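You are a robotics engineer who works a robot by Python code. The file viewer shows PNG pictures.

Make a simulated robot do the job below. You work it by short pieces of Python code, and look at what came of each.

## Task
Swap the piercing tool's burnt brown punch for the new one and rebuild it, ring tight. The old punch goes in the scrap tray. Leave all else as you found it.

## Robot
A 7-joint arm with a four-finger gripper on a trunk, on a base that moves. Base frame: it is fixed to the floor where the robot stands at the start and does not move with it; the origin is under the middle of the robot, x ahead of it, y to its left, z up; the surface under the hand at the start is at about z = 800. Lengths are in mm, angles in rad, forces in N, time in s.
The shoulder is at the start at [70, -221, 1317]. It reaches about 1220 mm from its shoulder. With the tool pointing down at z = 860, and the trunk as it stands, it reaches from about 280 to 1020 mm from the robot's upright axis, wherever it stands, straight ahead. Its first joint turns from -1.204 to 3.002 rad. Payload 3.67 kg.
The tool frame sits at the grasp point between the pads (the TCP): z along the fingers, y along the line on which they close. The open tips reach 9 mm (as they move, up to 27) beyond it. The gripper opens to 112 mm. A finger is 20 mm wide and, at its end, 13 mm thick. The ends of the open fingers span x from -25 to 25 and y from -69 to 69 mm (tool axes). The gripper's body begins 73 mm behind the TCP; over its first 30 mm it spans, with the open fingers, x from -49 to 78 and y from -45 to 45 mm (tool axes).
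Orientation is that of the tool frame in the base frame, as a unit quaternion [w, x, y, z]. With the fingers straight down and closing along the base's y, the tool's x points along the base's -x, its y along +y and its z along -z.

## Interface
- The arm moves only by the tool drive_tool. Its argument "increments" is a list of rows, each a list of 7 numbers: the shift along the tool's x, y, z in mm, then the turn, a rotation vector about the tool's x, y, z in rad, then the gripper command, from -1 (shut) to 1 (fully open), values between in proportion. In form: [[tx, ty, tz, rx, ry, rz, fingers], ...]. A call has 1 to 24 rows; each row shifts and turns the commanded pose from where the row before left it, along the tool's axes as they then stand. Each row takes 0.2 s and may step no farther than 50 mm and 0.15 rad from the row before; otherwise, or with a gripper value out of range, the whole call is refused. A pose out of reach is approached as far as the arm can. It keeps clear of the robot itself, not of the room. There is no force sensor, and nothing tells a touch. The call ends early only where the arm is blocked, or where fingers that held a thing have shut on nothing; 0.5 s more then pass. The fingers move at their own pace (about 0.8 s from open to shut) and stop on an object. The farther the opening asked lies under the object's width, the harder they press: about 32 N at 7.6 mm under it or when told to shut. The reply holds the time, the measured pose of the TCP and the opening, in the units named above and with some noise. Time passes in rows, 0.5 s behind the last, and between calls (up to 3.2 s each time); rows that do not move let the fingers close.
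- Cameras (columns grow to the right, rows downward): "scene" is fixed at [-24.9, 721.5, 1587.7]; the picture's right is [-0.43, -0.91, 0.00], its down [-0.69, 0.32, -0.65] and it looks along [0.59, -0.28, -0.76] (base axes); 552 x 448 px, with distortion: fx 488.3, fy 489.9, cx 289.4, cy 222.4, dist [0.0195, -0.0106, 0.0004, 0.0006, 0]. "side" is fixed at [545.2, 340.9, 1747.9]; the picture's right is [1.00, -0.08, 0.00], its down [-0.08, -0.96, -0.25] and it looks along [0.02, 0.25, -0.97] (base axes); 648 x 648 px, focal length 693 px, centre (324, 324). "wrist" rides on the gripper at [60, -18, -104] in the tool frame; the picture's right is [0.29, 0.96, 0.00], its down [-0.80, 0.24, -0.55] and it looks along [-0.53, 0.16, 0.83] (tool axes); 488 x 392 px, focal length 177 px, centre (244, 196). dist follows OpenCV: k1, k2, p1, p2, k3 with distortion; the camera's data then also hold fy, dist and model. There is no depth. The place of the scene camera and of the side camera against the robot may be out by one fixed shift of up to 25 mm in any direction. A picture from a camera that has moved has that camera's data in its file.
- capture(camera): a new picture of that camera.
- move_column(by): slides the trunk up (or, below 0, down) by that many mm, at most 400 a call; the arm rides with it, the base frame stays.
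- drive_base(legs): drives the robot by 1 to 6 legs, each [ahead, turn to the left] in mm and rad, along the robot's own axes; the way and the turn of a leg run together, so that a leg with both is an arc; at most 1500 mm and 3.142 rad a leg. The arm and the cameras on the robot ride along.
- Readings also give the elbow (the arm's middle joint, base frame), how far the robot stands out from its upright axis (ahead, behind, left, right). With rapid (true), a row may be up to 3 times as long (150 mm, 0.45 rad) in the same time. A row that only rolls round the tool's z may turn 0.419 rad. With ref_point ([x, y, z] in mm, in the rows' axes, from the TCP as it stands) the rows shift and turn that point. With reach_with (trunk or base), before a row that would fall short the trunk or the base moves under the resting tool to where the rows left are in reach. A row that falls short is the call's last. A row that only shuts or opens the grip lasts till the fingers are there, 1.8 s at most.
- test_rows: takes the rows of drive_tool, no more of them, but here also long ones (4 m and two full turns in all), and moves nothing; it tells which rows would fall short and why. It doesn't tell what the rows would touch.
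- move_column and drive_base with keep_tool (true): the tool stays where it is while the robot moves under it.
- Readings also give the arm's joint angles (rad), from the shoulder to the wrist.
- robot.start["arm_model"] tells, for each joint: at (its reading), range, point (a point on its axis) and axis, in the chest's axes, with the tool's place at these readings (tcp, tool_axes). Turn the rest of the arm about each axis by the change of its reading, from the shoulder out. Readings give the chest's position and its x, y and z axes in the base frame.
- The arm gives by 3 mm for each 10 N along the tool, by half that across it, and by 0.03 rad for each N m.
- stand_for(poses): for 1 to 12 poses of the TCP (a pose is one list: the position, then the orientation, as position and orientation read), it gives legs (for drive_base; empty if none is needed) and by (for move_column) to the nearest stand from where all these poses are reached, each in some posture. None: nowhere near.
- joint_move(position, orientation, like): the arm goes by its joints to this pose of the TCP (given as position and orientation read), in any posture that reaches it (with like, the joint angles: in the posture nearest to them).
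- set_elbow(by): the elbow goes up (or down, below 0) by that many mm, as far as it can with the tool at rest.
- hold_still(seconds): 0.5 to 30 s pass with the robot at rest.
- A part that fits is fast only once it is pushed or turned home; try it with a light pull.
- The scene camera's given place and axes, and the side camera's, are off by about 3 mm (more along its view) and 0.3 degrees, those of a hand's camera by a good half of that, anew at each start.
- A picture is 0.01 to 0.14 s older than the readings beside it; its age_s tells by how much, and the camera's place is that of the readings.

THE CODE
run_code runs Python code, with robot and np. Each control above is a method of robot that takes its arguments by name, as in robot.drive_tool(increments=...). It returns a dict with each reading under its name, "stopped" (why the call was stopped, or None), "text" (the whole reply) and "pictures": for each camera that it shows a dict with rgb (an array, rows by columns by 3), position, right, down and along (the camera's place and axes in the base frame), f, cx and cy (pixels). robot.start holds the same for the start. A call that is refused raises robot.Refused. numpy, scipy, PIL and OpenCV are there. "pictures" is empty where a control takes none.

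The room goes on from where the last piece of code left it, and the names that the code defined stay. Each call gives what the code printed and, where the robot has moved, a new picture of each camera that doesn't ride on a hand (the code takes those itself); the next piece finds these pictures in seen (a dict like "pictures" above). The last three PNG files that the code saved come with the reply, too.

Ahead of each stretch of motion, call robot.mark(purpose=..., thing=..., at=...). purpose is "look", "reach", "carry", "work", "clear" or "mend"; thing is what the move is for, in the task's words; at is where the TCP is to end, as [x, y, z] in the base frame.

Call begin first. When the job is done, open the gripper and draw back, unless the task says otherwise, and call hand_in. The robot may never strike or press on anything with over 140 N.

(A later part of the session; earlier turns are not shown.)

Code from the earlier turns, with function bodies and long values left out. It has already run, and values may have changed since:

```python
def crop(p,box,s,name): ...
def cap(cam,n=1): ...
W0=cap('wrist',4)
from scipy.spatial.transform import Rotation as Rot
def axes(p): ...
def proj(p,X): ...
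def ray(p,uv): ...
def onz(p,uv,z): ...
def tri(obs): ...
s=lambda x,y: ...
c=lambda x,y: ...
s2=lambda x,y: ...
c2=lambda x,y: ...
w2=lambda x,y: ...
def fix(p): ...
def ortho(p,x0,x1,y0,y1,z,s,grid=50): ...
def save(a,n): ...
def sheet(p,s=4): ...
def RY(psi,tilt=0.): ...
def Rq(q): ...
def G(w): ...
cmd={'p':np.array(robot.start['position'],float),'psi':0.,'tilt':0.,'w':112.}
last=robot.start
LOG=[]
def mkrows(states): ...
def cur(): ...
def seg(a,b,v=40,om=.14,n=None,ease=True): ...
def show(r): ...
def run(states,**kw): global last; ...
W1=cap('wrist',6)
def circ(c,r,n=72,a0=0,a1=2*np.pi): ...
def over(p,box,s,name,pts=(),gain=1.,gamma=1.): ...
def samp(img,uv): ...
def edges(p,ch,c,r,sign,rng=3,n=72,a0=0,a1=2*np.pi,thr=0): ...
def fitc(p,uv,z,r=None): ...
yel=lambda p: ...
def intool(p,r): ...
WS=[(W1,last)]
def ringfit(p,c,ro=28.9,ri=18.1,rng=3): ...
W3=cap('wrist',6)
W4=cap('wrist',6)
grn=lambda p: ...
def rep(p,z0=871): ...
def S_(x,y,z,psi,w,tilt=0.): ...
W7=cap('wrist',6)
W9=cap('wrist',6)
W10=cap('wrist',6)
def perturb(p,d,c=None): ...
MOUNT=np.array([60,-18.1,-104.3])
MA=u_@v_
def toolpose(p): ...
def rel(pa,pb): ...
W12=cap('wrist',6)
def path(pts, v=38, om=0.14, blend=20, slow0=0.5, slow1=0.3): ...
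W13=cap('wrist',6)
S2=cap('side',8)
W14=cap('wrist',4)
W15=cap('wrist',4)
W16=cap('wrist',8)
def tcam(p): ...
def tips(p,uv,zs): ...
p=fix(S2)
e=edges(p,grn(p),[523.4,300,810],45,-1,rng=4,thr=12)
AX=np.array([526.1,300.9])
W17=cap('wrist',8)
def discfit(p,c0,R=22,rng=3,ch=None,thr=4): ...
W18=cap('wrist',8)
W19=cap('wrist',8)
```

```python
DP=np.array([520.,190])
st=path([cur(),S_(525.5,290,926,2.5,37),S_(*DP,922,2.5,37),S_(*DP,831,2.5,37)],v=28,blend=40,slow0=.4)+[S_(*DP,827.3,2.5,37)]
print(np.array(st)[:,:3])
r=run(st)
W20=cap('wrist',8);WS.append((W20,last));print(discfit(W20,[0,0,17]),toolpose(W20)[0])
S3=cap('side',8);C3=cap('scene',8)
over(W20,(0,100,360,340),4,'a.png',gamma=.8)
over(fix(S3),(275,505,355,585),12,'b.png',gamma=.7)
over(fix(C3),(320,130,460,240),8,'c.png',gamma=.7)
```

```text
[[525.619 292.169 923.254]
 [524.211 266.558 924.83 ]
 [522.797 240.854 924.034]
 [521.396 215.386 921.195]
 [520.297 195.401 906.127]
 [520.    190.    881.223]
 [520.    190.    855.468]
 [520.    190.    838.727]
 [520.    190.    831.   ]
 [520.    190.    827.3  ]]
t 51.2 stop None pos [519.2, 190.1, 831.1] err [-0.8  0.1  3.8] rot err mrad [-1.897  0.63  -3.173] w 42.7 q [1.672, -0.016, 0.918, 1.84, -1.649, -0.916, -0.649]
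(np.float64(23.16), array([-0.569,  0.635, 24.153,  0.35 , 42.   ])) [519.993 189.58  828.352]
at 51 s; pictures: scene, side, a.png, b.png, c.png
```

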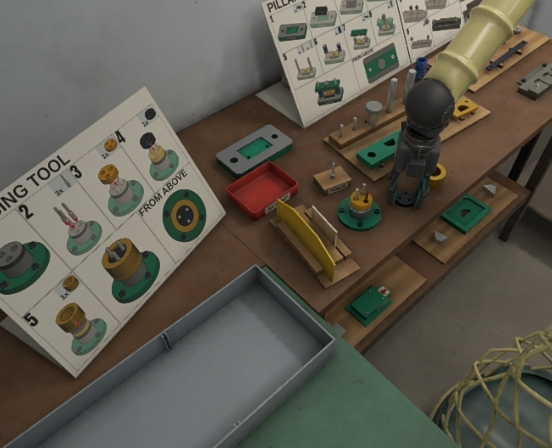

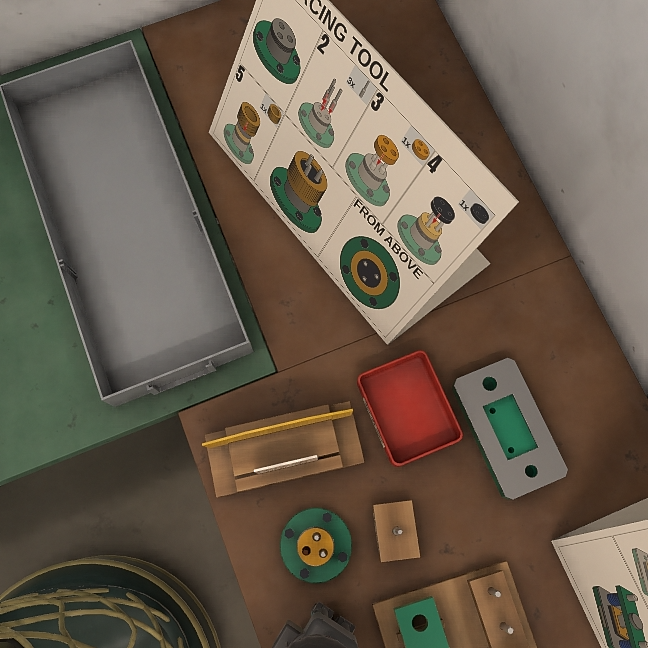

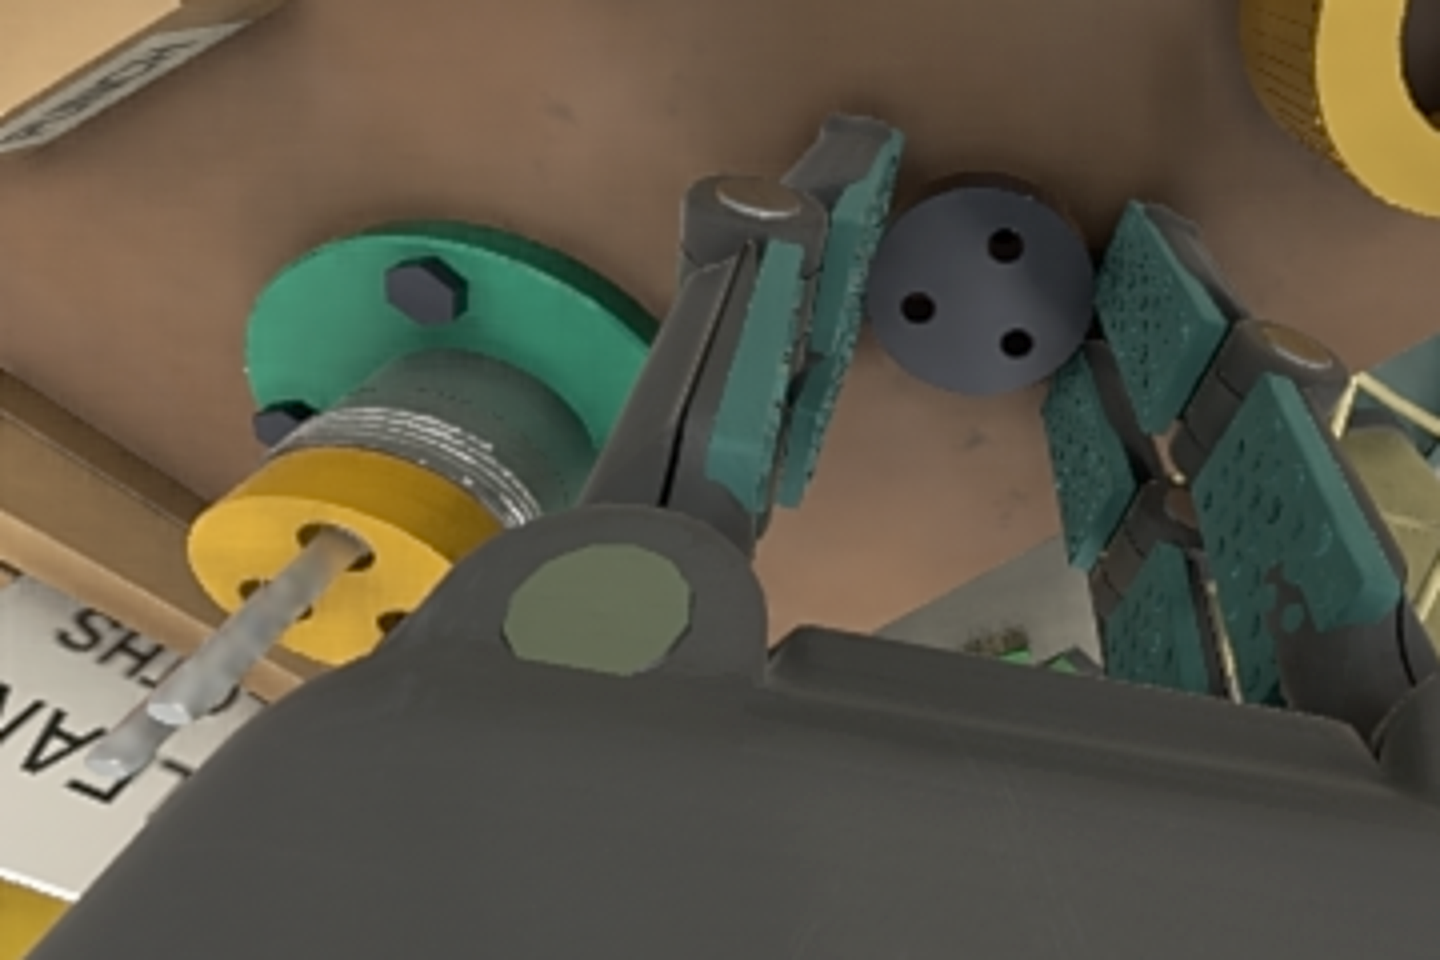

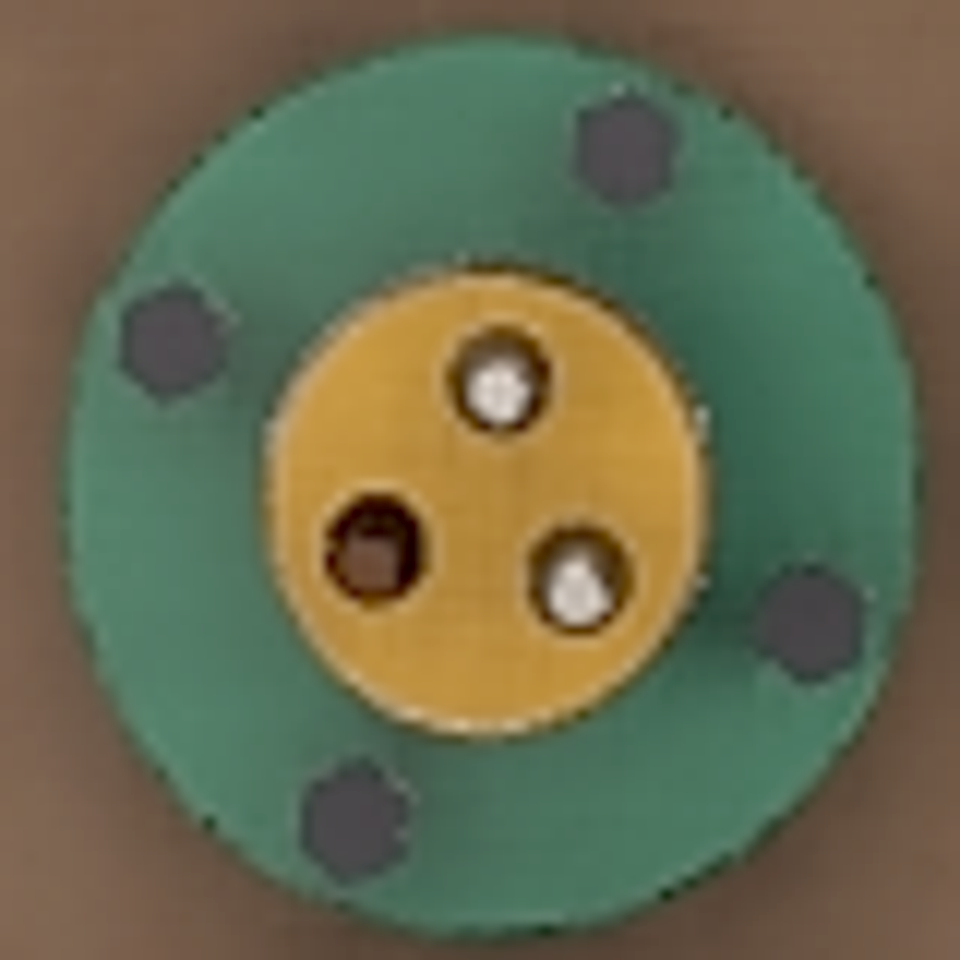

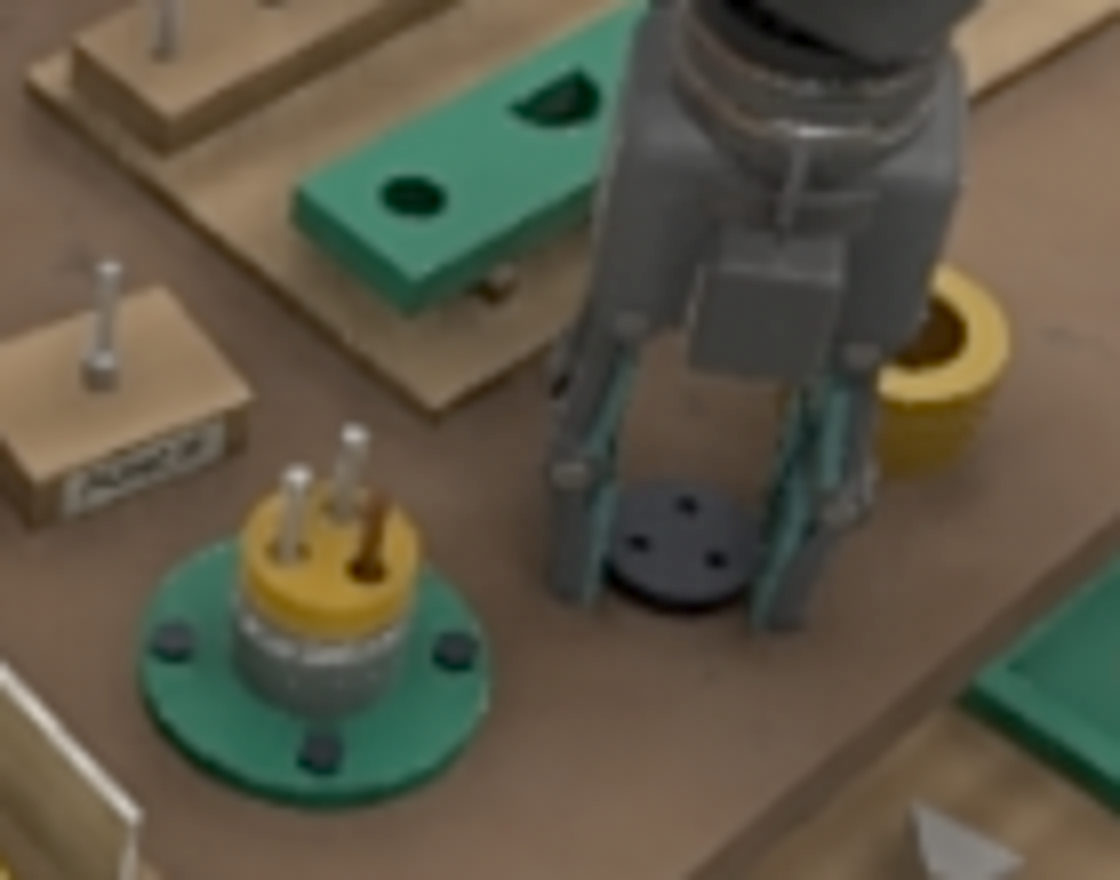

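```python
p=fix(S3);red=yel(p)
c0=onz(p,(275+486/12,505+503/12),859);cc=fitc(p,edges(p,red,c0,22,-1),859);print(cc)
HOFF=[]
for u in ((375,548),(500,381),(581,579)):
    h0=onz(p,(275+u[0]/12,505+u[1]/12),859);h=fitc(p,edges(p,red,h0,5.5,1,rng=2,n=36),859);d=h[:2]-cc[:2];HOFF.append(d);print(h,d,np.hypot(*d),np.degrees(np.arctan2(d[1],d[0])))
PSI=3.44
def tcp_for(xy,psi,off): return np.array(xy)-(RY(psi)@np.r_[off,0])[:2]
HB=np.array([525.9,300.9])+HOFF[0]
TB=tcp_for(HB,PSI,[17,.6]);print(HB,TB)
robot.mark(purpose='clear',thing='black disc',at=[*DP,860])
r=run([S_(*DP,827.3,2.5,54)])
W21=cap('wrist',8);WS.append((W21,last))
robot.mark(purpose='reach',thing='burnt brown punch',at=[*TB,891])
st=path([cur(),S_(*DP,860,2.5,54),S_(518,200,930,2.85,40),S_(*TB,940,3.35,24),S_(*TB,914,PSI,24)],v=32,blend=30)
print(np.array(st))
r=run(st)
W22=cap('wrist',8);WS.append((W22,last))
over(W21,(170,90,340,250),5,'a.png',gamma=.7)
over(W22,(170,80,340,240),7,'b.png',[circ([*HB,855],5.25,24),circ([*HB,883],3,24),circ([525.9,300.9,855],22)],gamma=.7)
```

```text
[523.27  300.722  22.273   0.121  72.   ]
[511.76  296.973   5.366   0.112  36.   ] [-11.51   -3.749] 12.10547039598573 -161.95912077427775
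[525.74  312.191   5.491   0.105  36.   ] [ 2.469 11.469] 11.731735620762041 77.84951756383076
[532.178 292.28    5.576   0.077  36.   ] [ 8.907 -8.442] 12.272009995973054 -43.46347733383583
[514.39  297.151] [497.965 292.727]
t 51.8 stop None pos [519.6, 189.7, 828.1] err [-0.4 -0.3  0.8] rot err mrad [-1.897  0.63  -3.173] w 54.2 q [1.67, -0.017, 0.916, 1.838, -1.651, -0.913, -0.648]
[[520.    190.    841.917   2.5     0.     54.   ]
 [519.628 191.86  871.073   2.565   0.     51.397]
 [518.908 195.461 898.224   2.691   0.     46.355]
 [517.341 202.931 919.427   2.819   0.     41.434]
 [513.906 218.933 930.84    2.947   0.     36.947]
 [508.991 241.695 934.497   3.075   0.     32.805]
 [503.873 265.381 936.997   3.203   0.     28.719]
 [499.285 286.615 935.415   3.331   0.     25.055]
 [497.965 292.727 922.77    3.41    0.     24.   ]
 [497.965 292.727 914.      3.44    0.     24.   ]]
t 54.2 stop None pos [496.8, 294.2, 913.9] err [-1.165  1.473 -0.1  ] rot err mrad [ 0.297 -1.978 -1.32 ] w 25.2 q [1.733, -0.148, 1.068, 1.763, -1.499, -1.026, -1.588]
at 54 s; pictures: scene, side, a.png, b.png
```

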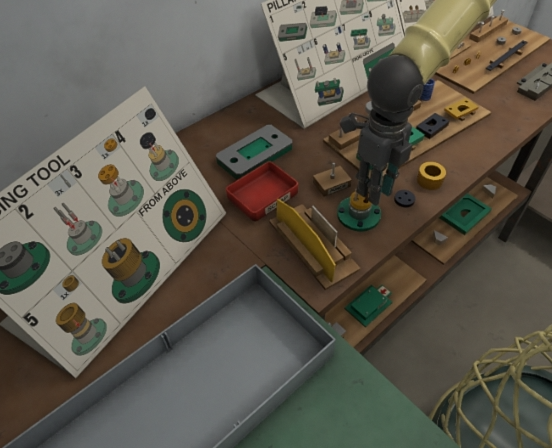

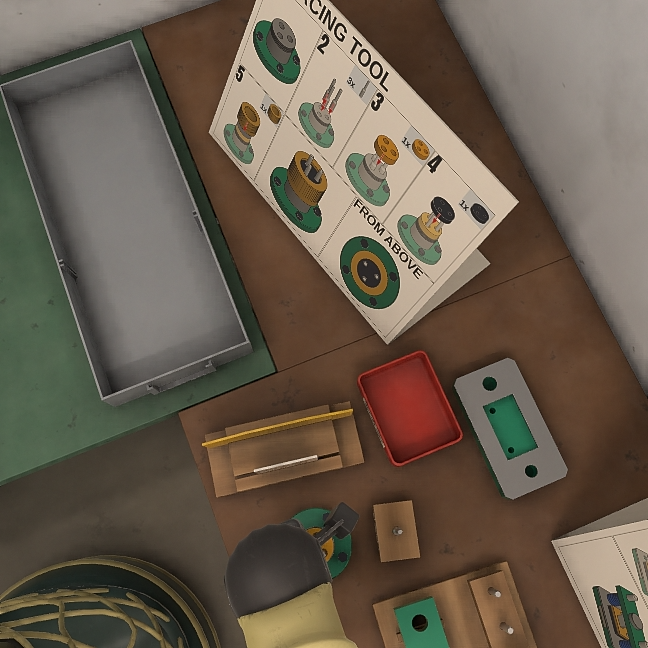

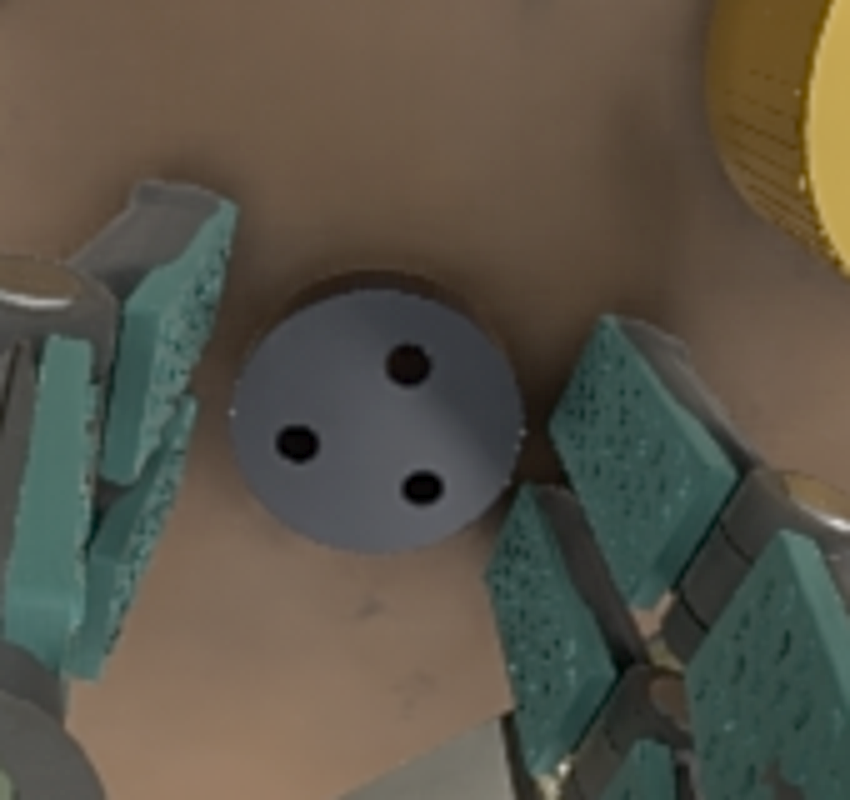

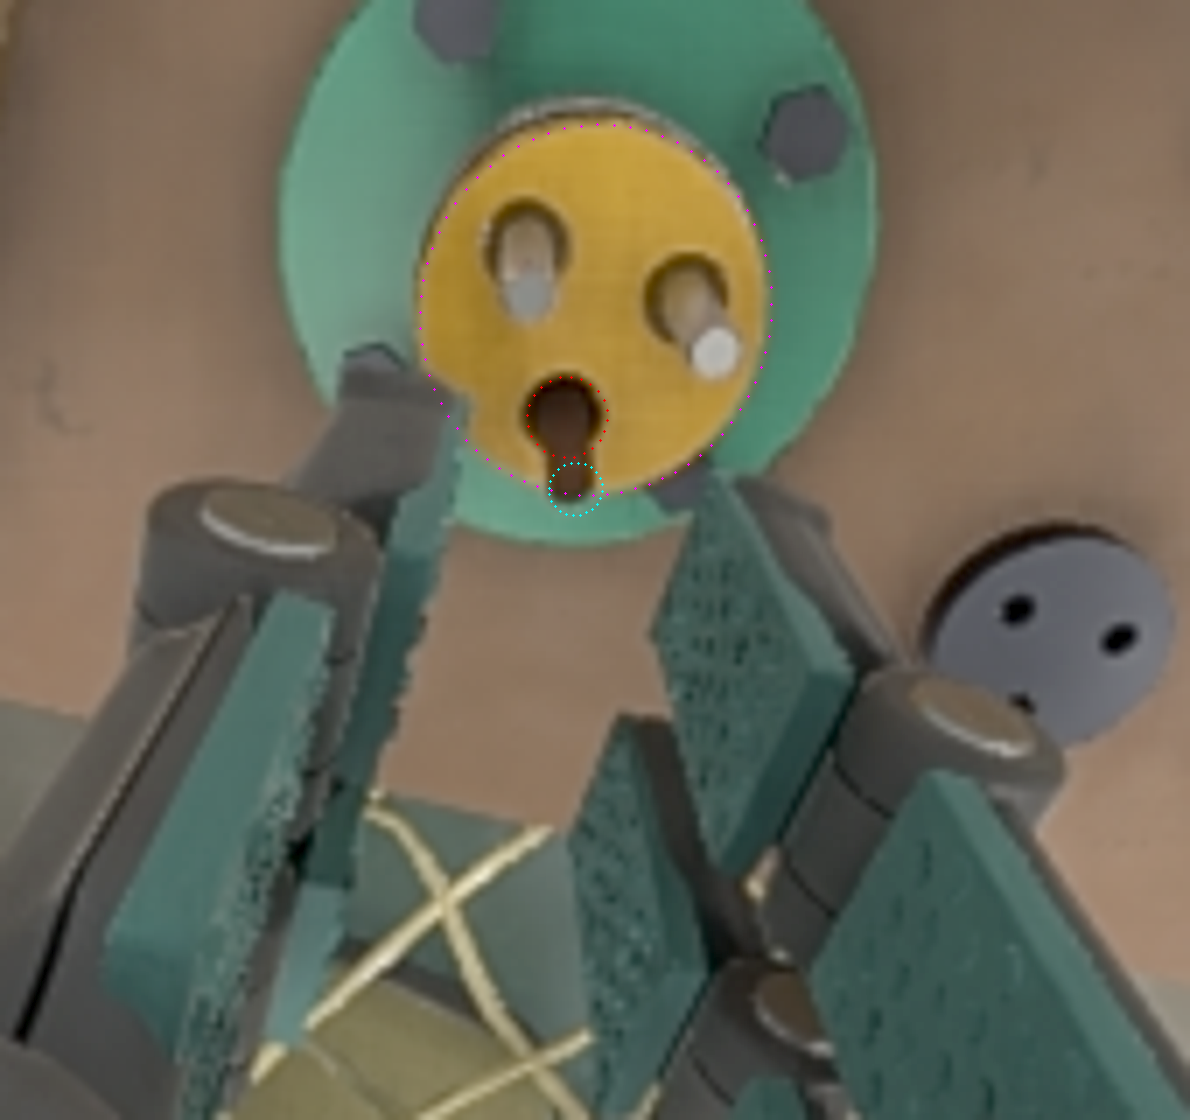

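```python
org=lambda p:p['rgb'][...,0].astype(float)
def orfit(p,R=22.):
    t,Rm=toolpose(p);q=tcam(p);c0=Rm.T@(np.array([525.9,300.9,855])-t)
    e=edges(q,org(q),c0,R,-1,thr=8);z0=c0[2];a,b=fitc(q,e,z0),fitc(q,e,z0+2);z=z0+2*(a[2]-R)/(a[2]-b[2]);c=fitc(q,e,z);out=[]
    print('orange z %.2f (exp %.2f)'%(z,z0),c)
    for d in HOFF:
        h0=np.r_[c[:2]+(Rm.T@np.r_[d,0])[:2],z];e=edges(q,org(q),h0,5.4,1,rng=1.6,n=36,thr=8)
        if len(e)>8: h=fitc(q,e,z);out.append(h);print('  hole',h,'pred',h0[:2])
    return z,c,out
z,c_,h=orfit(W22)
X=np.array([onz(tcam(W22),u,24.5) for u in np.array([(468,398),(716,470),(650,632),(620,717),(568,840)])/7+[170,80]]);print(X)
```

```text
orange z 58.93 (exp 59.01) [29.298  0.656 22.     0.125 69.   ]
  hole [17.193  0.798  5.29   0.08  32.   ] pred [17.195  0.878]
  hole [35.011 -9.609  5.419  0.08  30.   ] pred [35.011 -9.591]
  hole [35.158 11.055  5.429  0.096 35.   ] pred [35.35  11.332]
[[ 25.169 -13.051  24.5  ]
 [ 25.515  14.024  24.5  ]
 [  5.882  13.806  24.5  ]
 [ -5.563  14.204  24.5  ]
 [-24.32   13.802  24.5  ]]
at 54 s; pictures: none, as the robot has not moved
```

```python
r=run([S_(*TB,903,PSI,22),S_(*TB,894,PSI,18),S_(*TB,890,PSI,18)])
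W23=cap('wrist',8);WS.append((W23,last));orfit(W23)
robot.mark(purpose='work',thing='burnt brown punch',at=[*TB,897])
r=run([S_(*TB,890,PSI,0)])
W24=cap('wrist',8);WS.append((W24,last));orfit(W24)
r=run([S_(*TB,892,PSI,0),S_(*TB,896,PSI,0)])
W25=cap('wrist',8);WS.append((W25,last));orfit(W25)
save(np.hstack([over(p,(200,90,300,210),5,None,gamma=.7) for p in (W23,W24,W25)]),'a.png')
over(fix(cap('scene',6)),(320,150,420,240),10,'c.png',gamma=.7)
```

```text
t 55.1 stop None pos [497.7, 292.8, 891.1] err [-0.265  0.073  1.1  ] rot err mrad [ 0.297 -1.978 -1.32 ] w 18.4 q [1.702, -0.157, 1.044, 1.744, -1.529, -1.011, -1.583]
orange z 32.71 (exp 34.87) [29.74  -0.593 22.     0.173 49.   ]
  hole [18.287 -0.409  5.221  0.067 30.   ] pred [17.637 -0.373]
  hole [ 35.792 -10.599   5.395   0.087  26.   ] pred [ 35.454 -10.84 ]
  hole [35.831  9.746  5.53   0.122 33.   ] pred [35.791 10.083]
t 55.6 stop None pos [498.0, 292.8, 890.9] err [0.035 0.073 0.9  ] rot err mrad [ 0.297 -1.978 -1.32 ] w 6.0 q [1.702, -0.157, 1.044, 1.744, -1.527, -1.011, -1.585]
orange z 34.18 (exp 34.58) [29.512 -0.158 22.     0.14  47.   ]
  hole [18.289 -0.167  4.364  0.118 10.   ] pred [17.408  0.064]
  hole [ 34.843 -10.19    5.458   0.062  27.   ] pred [ 35.225 -10.405]
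  hole [34.989 10.428  5.467  0.084 31.   ] pred [35.563 10.518]
t 56.4 stop None pos [499.2, 292.5, 896.0] err [ 1.235 -0.227  0.   ] rot err mrad [ 0.297 -1.978 -1.32 ] w 6.0 q [1.71, -0.155, 1.049, 1.749, -1.52, -1.014, -1.587]
orange z 39.68 (exp 40.23) [29.491  0.027 22.     0.119 49.   ]
  hole [17.355 -0.15   5.52   0.03  11.   ] pred [17.388  0.246]
  hole [ 35.17  -10.074   5.37    0.074  28.   ] pred [ 35.207 -10.218]
  hole [35.229 10.533  5.488  0.109 32.   ] pred [35.539 10.705]
at 56 s; pictures: scene, side, a.png, c.png
```

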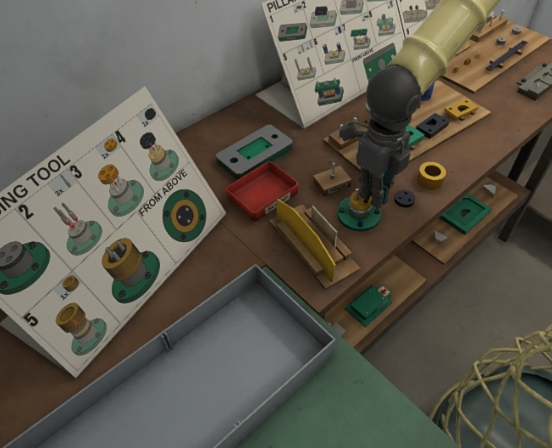

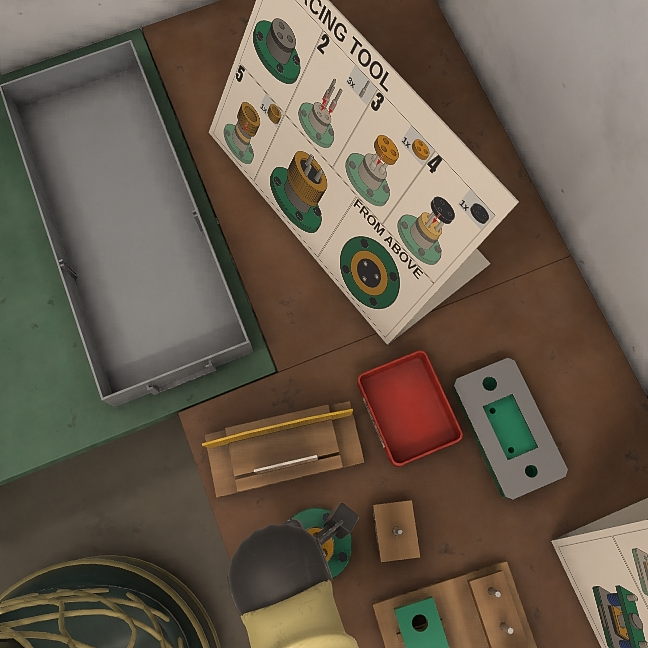

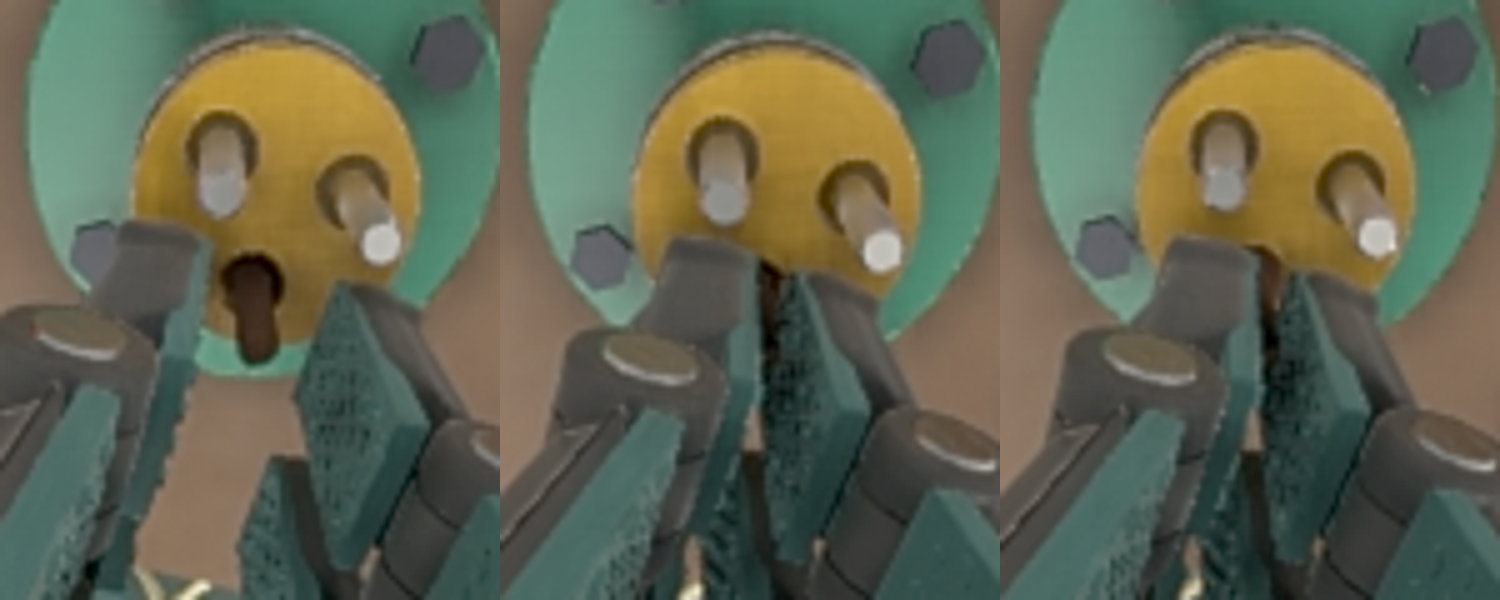

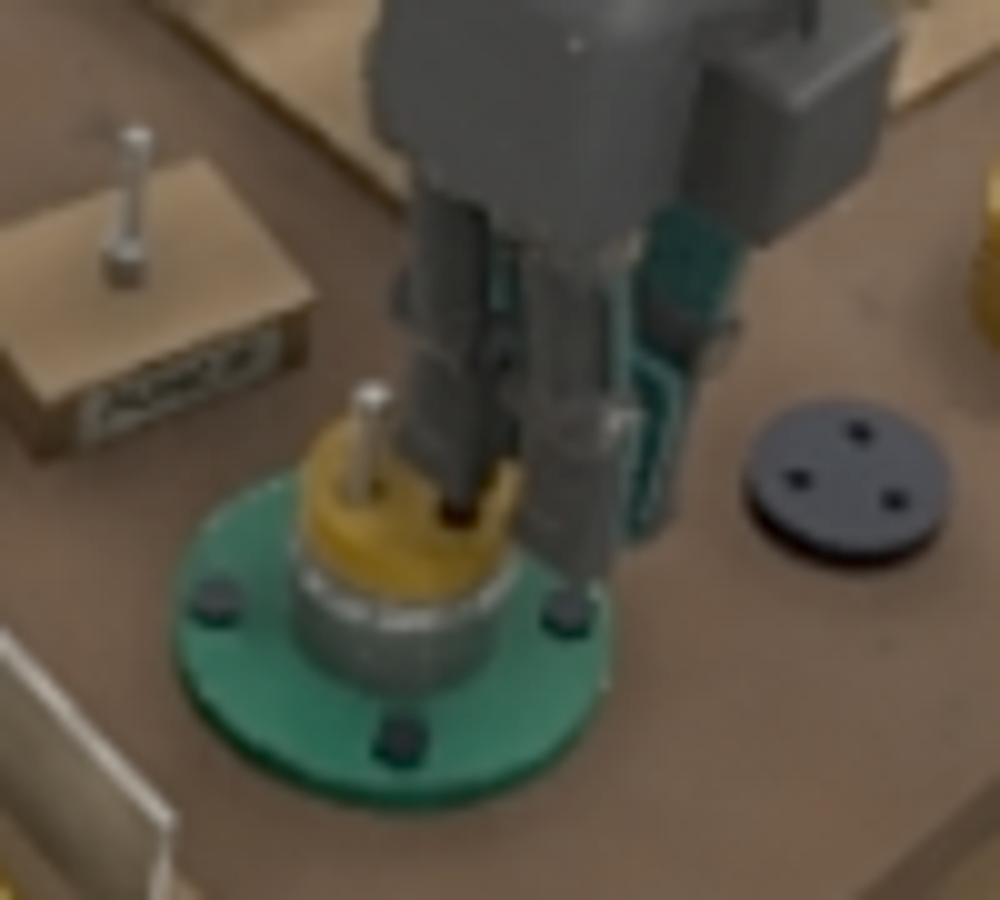

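```python
robot.mark(purpose='work',thing='burnt brown punch',at=[*TB,930])
r=run([S_(*TB,z,PSI,0) for z in (900,906,913,921,927,930)])
W26=cap('wrist',8);WS.append((W26,last));orfit(W26)
C4=cap('scene',8)
over(W26,(200,70,300,190),9,'a.png',gamma=.7)
over(fix(C4),(320,150,420,240),10,'c.png',gamma=.7)
```

```text
t 57.9 stop None pos [497.3, 293.9, 931.8] err [-0.665  1.173  1.8  ] rot err mrad [ 0.297 -1.978 -1.32 ] w 6.0 q [1.752, -0.141, 1.087, 1.777, -1.484, -1.04, -1.59]
orange z 74.13 (exp 76.95) [30.677  0.601 22.     0.09  64.   ]
  hole [18.186  0.849  5.44   0.116 30.   ] pred [18.573  0.803]
  hole [36.287 -9.604  5.446  0.099 30.   ] pred [36.407 -9.636]
  hole [36.583 10.916  5.287  0.098 35.   ] pred [36.711 11.287]
at 58 s; pictures: scene, side, a.png, c.png
```

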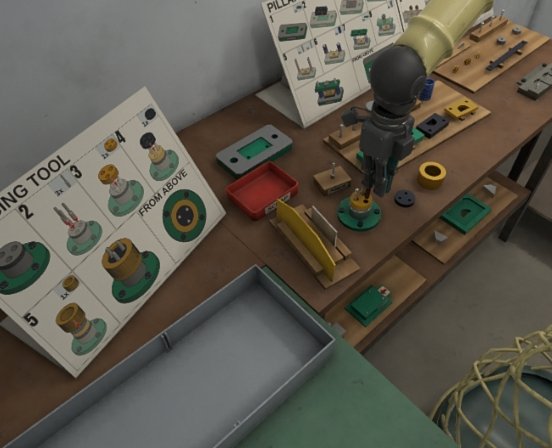

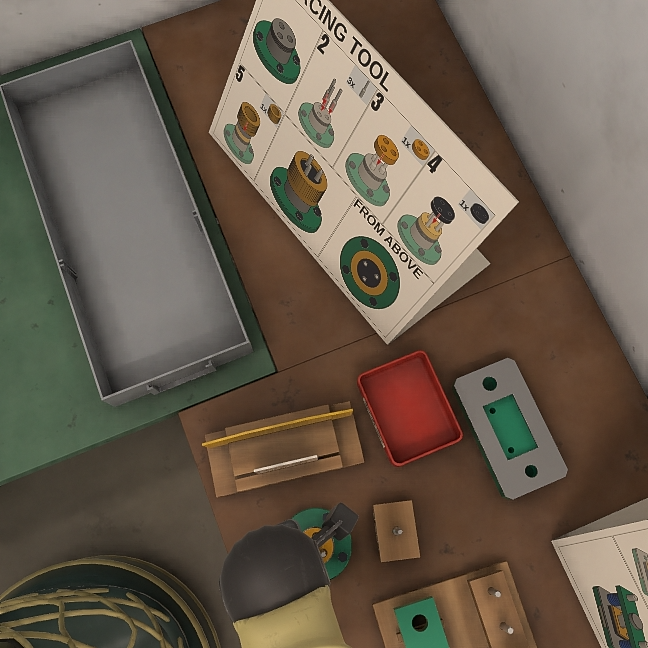

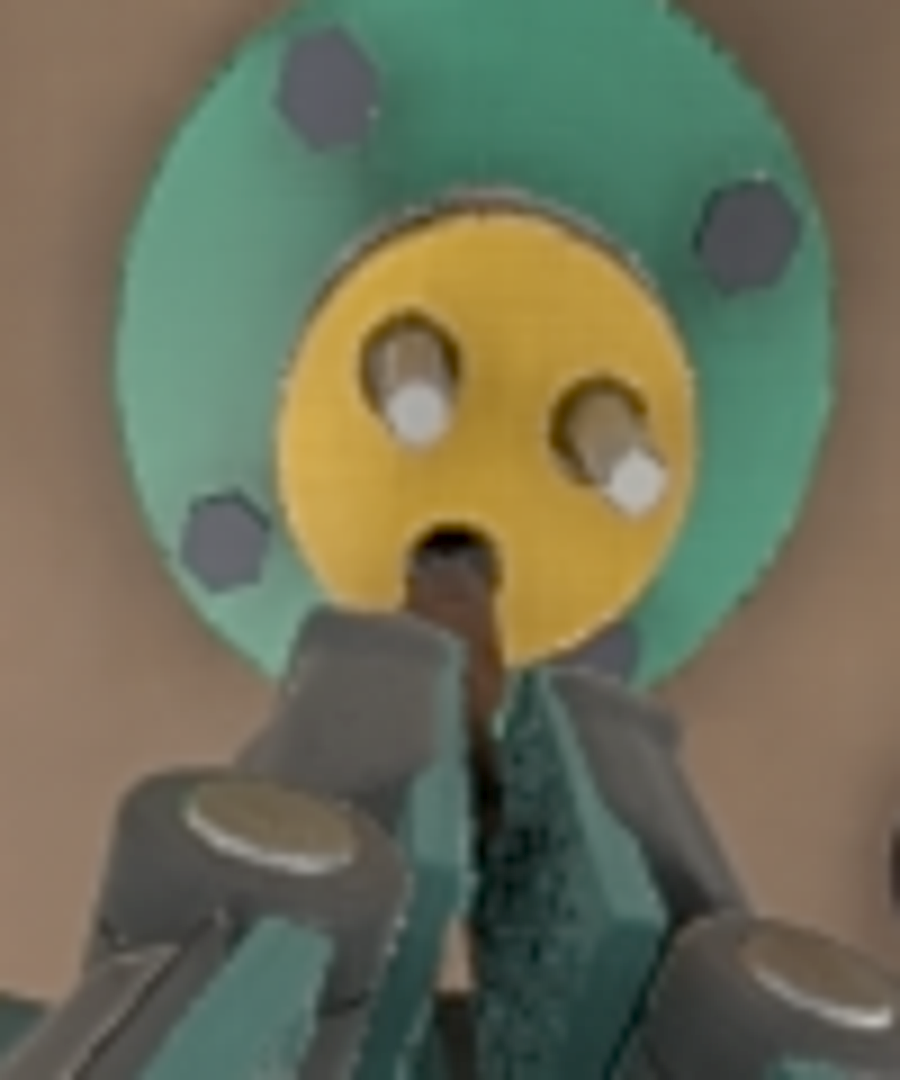

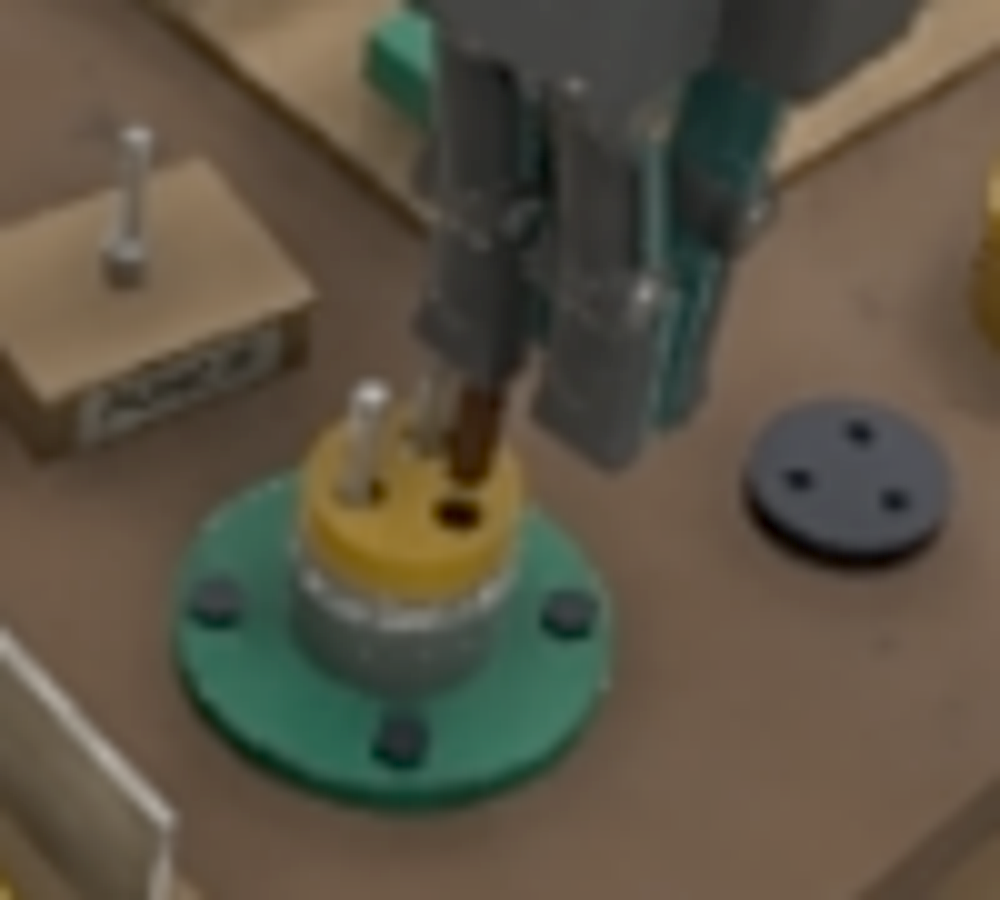

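```python
tl=-.4
B=np.array([642,460,807.5]);TS=B-RY(PSI,tl)@np.array([17.5,0,65]);print(TS)
st=path([cur(),S_(*TB,975,PSI,0),S_(TS[0]-10,TS[1]-15,985,PSI,0,tl*.8),S_(*TS,PSI,0,tl)],v=35,blend=25)
for s_ in st: print(s_[:3],s_[4].round(2),'bottom',s_[:3]+RY(s_[3],s_[4])@np.array([17.5,0,65]))
print(robot.test_rows(increments=mkrows(st))['text'])
robot.mark(purpose='carry',thing='burnt brown punch',at=list(TS))
r=run(st)
W27=cap('wrist',4);WS.append((W27,last))
over(W27,(0,0,488,392),2.5,'a.png',gamma=.8)
over(fix(cap('scene',4)),(200,110,340,250),7,'c.png',gamma=.7)
```

```text
[650.787 462.703 874.184]
[497.965 292.727 946.817] 0.0 bottom [514.691 297.871 881.817]
[507.533 303.109 974.279] -0.02 bottom [522.924 307.843 908.918]
[530.177 327.68  977.255] -0.07 bottom [542.38  331.434 911.163]
[552.944 352.385 978.85 ] -0.12 bottom [561.91  355.143 912.192]
[575.712 377.09  980.444] -0.17 bottom [581.417 378.845 913.394]
[598.479 401.794 982.038] -0.23 bottom [600.91  402.542 914.771]
[621.246 426.499 983.632] -0.28 bottom [620.396 426.238 916.323]
[640.742 448.151 971.631] -0.33 bottom [636.639 446.889 904.453]
[644.946 453.94  938.918] -0.35 bottom [639.145 452.156 871.878]
[647.941 458.434 905.721] -0.38 bottom [640.607 456.178 838.845]
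[649.889 461.355 884.143] -0.39 bottom [641.56  458.793 817.395]
[650.787 462.703 874.184] -0.4 bottom [642.  460.  807.5]
would fall short: row 8, 9, 10, 11, 12 (row 8: the arm would meet the robot's body; short by 19.0 mm and 0.035 rad; no clear posture reaches the last pose from here; it does with the base 200.0 mm ahead and 0.0 to the left and the trunk moved by -150.0; it does with the tool turned by [0.436, -0.262, -0.14] rad about the base axes; with reach_with the robot looks for a place from which the rows are in reach)
t 59.9 stop None pos [628.5, 434.5, 981.1] err [-22.287 -28.203 106.916] rot err mrad [  37.457 -103.984    0.932] w 6.0 q [1.583, -0.398, 1.237, 0.944, -1.11, -1.463, -2.175]
at 60 s; pictures: scene, side, a.png, c.png
```

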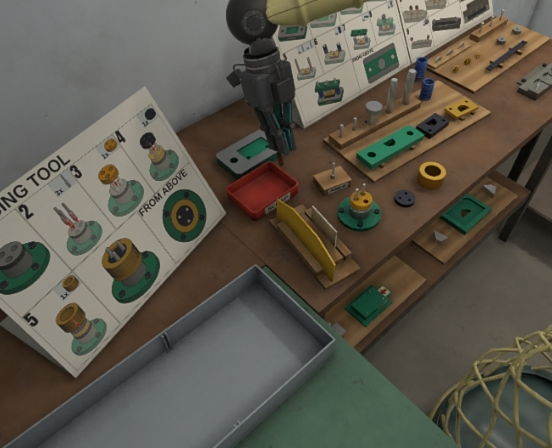

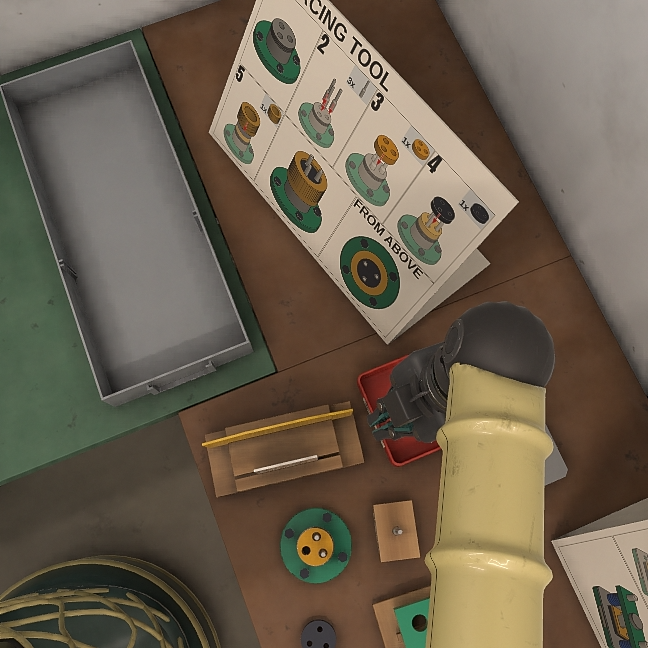

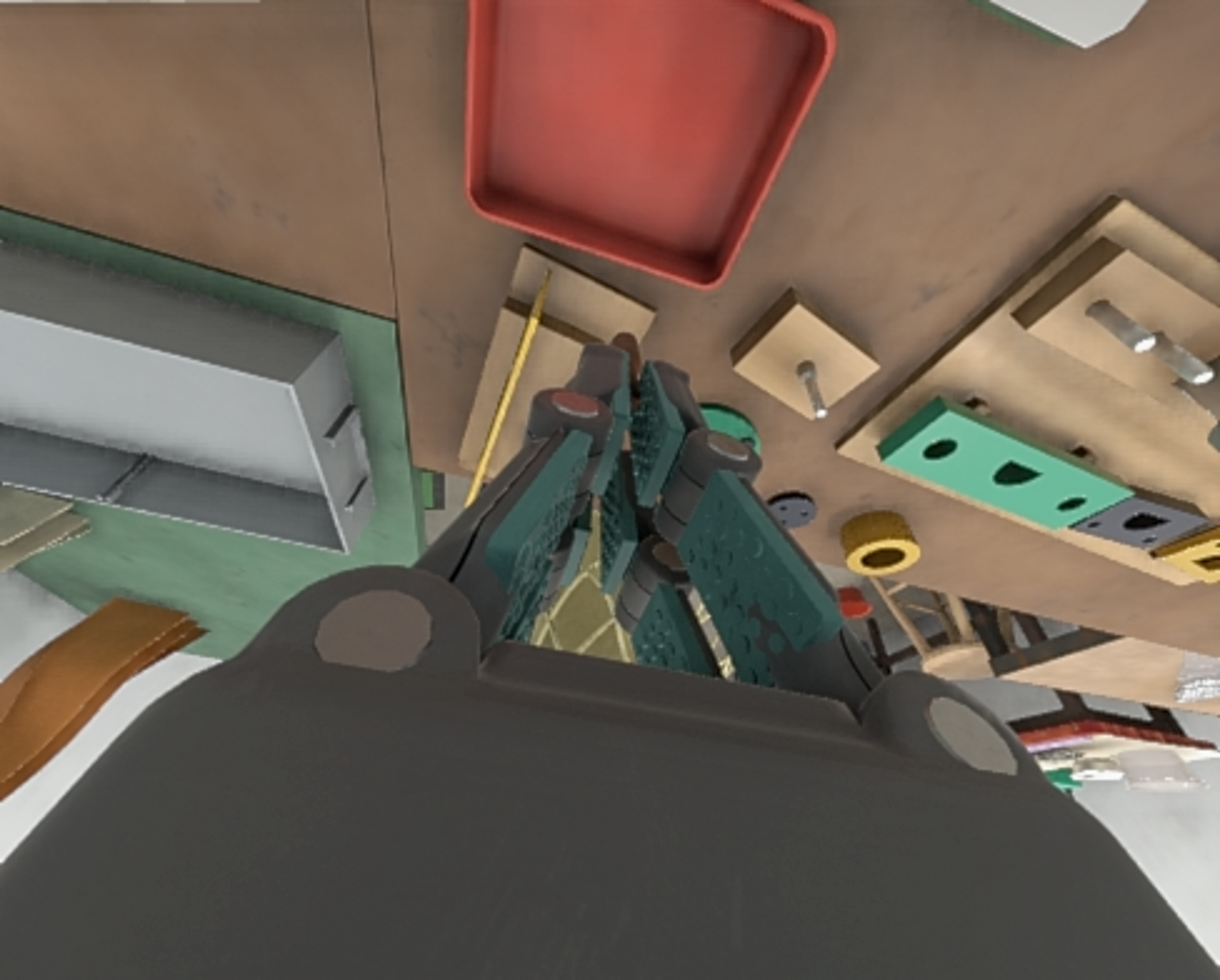

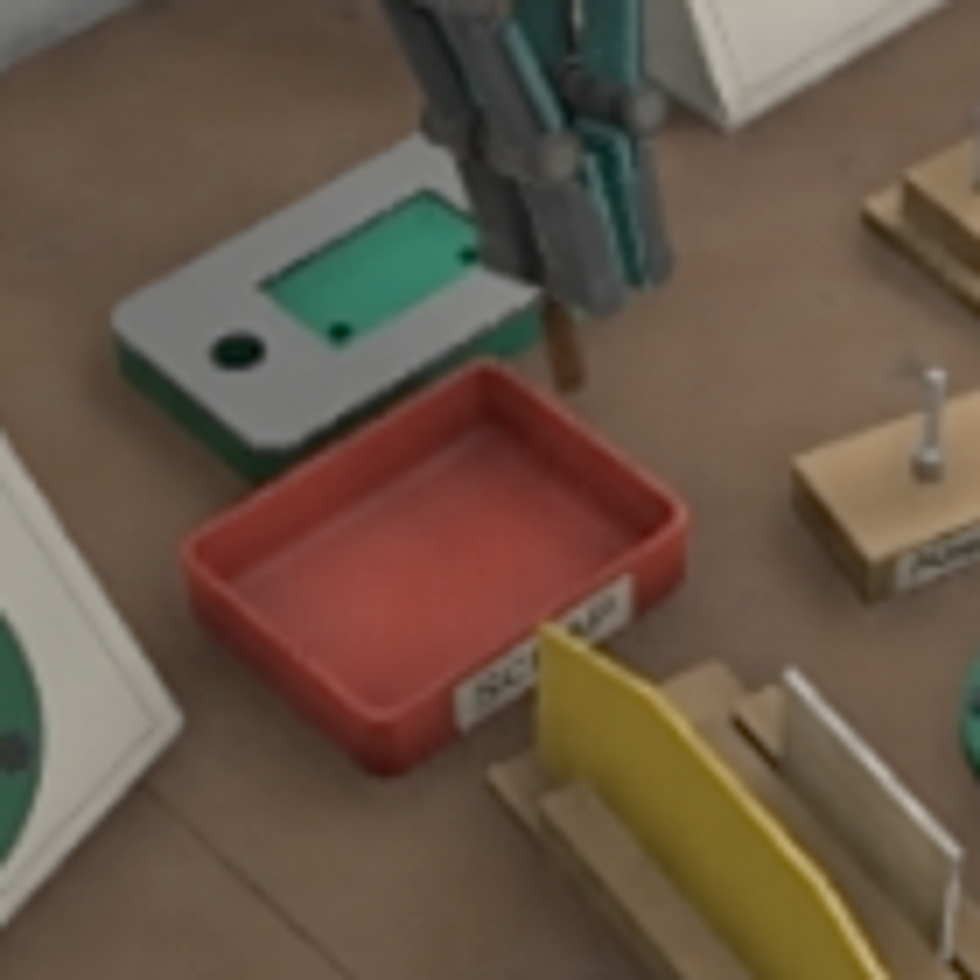

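```python
print(last['text'])
S4=cap('side',8)
t_,R_=toolpose(W27);print(t_,Rot.from_matrix(RY(PSI).T@R_).as_rotvec(),Rot.from_matrix(RY(PSI).T@Rq(last['orientation'])).as_rotvec())
AM=robot.start['arm_model']
def fk(r):
    q=np.array(r['joint angles'])-AM['at'];p=np.array(AM['tcp']);R=np.array(AM['tool_axes']).T
    for i in range(6,-1,-1):
        a=np.array(AM['axis'][i]);Ri=Rot.from_rotvec(a/np.linalg.norm(a)*q[i]).as_matrix();o=np.array(AM['point'][i]);p=o+Ri@(p-o);R=Ri@R
    C=np.array(r['chest axes']).T;return np.array(r['chest position'])+C@p,C@R
print(fk(last)[0],Rot.from_matrix(RY(PSI).T@fk(last)[1]).as_rotvec())
for c_,r_ in LOG[-8:-1]: print(fk(r_)[0]-c_[:3])
cmd.update(p=(t_+np.array(last['position']))/2,tilt=-.29)
for tl,B in((.3,[690,460,807]),(.2,[688,455,807]),(0,[668,450,807])):
    TS=np.array(B)-RY(PSI,tl)@np.array([17.5,0,65]);st=path([cur(),S_(*TS,PSI,0,tl)],v=28)
    print(tl,TS,robot.test_rows(increments=mkrows(st))['text'])
```

```text
t: 59.9
position: [628.5, 434.5, 981.1]
orientation: [0.019, 0.978, 0.148, -0.143]
width: 6.0
joint angles: [1.583, -0.398, 1.237, 0.944, -1.11, -1.463, -2.175]
elbow: [536.3, 11.0, 1310.3]
out of reach, approached as far as the arm can: row 8 (row 8: the arm would meet the robot's body; short by 21.0 mm and 0.035 rad)
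joints allow a turn about the tool's z of: [0.349, -0.873]
trunk travel left (down, up): [-765.0, 75.0]
robot x, y, heading: [-0.5, -1.2, 0.003]
stands out: [752.0, 280.0, 505.0, 310.0]
chest position: [0.3, 0.1, 1317.6]
chest axes: [[1.0, -0.0001, 0.0002], [0.0001, 1.0, 0.0007], [-0.0002, -0.0007, 1.0]]
[628.454 433.703 979.817] [ 0.003 -0.292 -0.001] [ 0.005 -0.29  -0.002]
[629.298 434.46  981.228] [ 0.003 -0.289 -0.   ]
[ 0.424 -0.213  2.611]
[0.426 0.37  0.56 ]
[-0.625 -0.214  0.987]
[ 0.687 -0.395  1.536]
[ 0.269 -0.443  1.456]
[ 0.053 -0.614  1.007]
[-2.136 -0.19   1.576]
0.3 [655.661 449.437 863.925] every row is in reach
0.2 [659.264 446.161 867.228] every row is in reach
0 [651.273 444.855 872.   ] every row is in reach
at 60 s; pictures: scene, side
```

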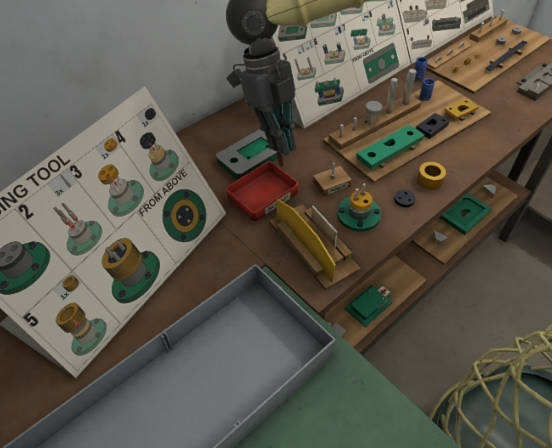

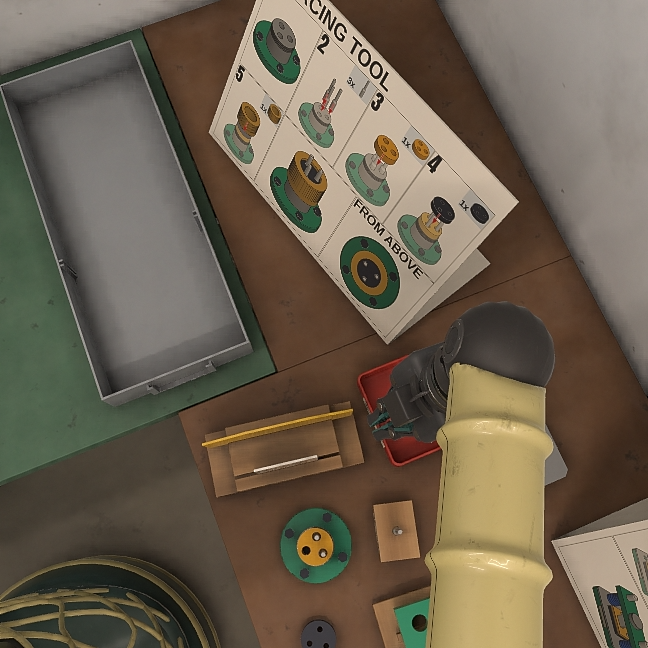

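```python
def go(st):
    t=robot.test_rows(increments=mkrows(st[:24]))['text']; assert t.startswith('every row'),t
    r=run(st); assert 'out of reach' not in r['text'] and not r['stopped'],r['text']
    return r
tl=.3;TS=np.array([690,460,807])-RY(PSI,tl)@np.array([17.5,0,65])
robot.mark(purpose='carry',thing='burnt brown punch',at=list(TS))
r=go(path([cur(),S_(*(TS+[0,0,13]),PSI,0,tl)],v=28))
W28=cap('wrist',4);WS.append((W28,last));print(toolpose(W28)[0]-cmd['p'],fk(last)[0]-cmd['p'])
if np.linalg.norm(np.array(r['position'])-cmd['p'])<4:
    r=go([S_(*(TS+[0,0,4]),PSI,0,tl),S_(*TS,PSI,0,tl)])
    robot.mark(purpose='clear',thing='burnt brown punch',at=list(TS))
    r=go([S_(*TS,PSI,24,tl)])
W29=cap('wrist',4);WS.append((W29,last))
over(W29,(0,0,488,392),2.5,'a.png',gamma=.8)
over(fix(cap('scene',4)),(200,110,340,250),7,'c.png',gamma=.7)
```

```text
t 61.6 stop None pos [654.8, 449.7, 876.6] err [-0.861  0.263 -0.325] rot err mrad [ 1.591  3.86  -3.628] w 6.0 q [1.621, -0.405, 1.002, 1.204, -1.627, -0.967, -1.735]
[ 0.421 -0.283 -0.44 ] [-1.32  -0.262  1.048]
t 62.4 stop None pos [653.9, 450.6, 864.1] err [-1.761  1.163  0.175] rot err mrad [ 1.591  3.86  -3.628] w 6.0 q [1.541, -0.379, 1.066, 1.187, -1.728, -1.028, -1.745]
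t 62.9 stop None pos [653.8, 450.3, 864.5] err [-1.861  0.863  0.575] rot err mrad [ 1.295  3.815 -1.671] w 24.1 q [1.543, -0.379, 1.066, 1.189, -1.73, -1.028, -1.744]
at 63 s; pictures: scene, side, a.png, c.png
```

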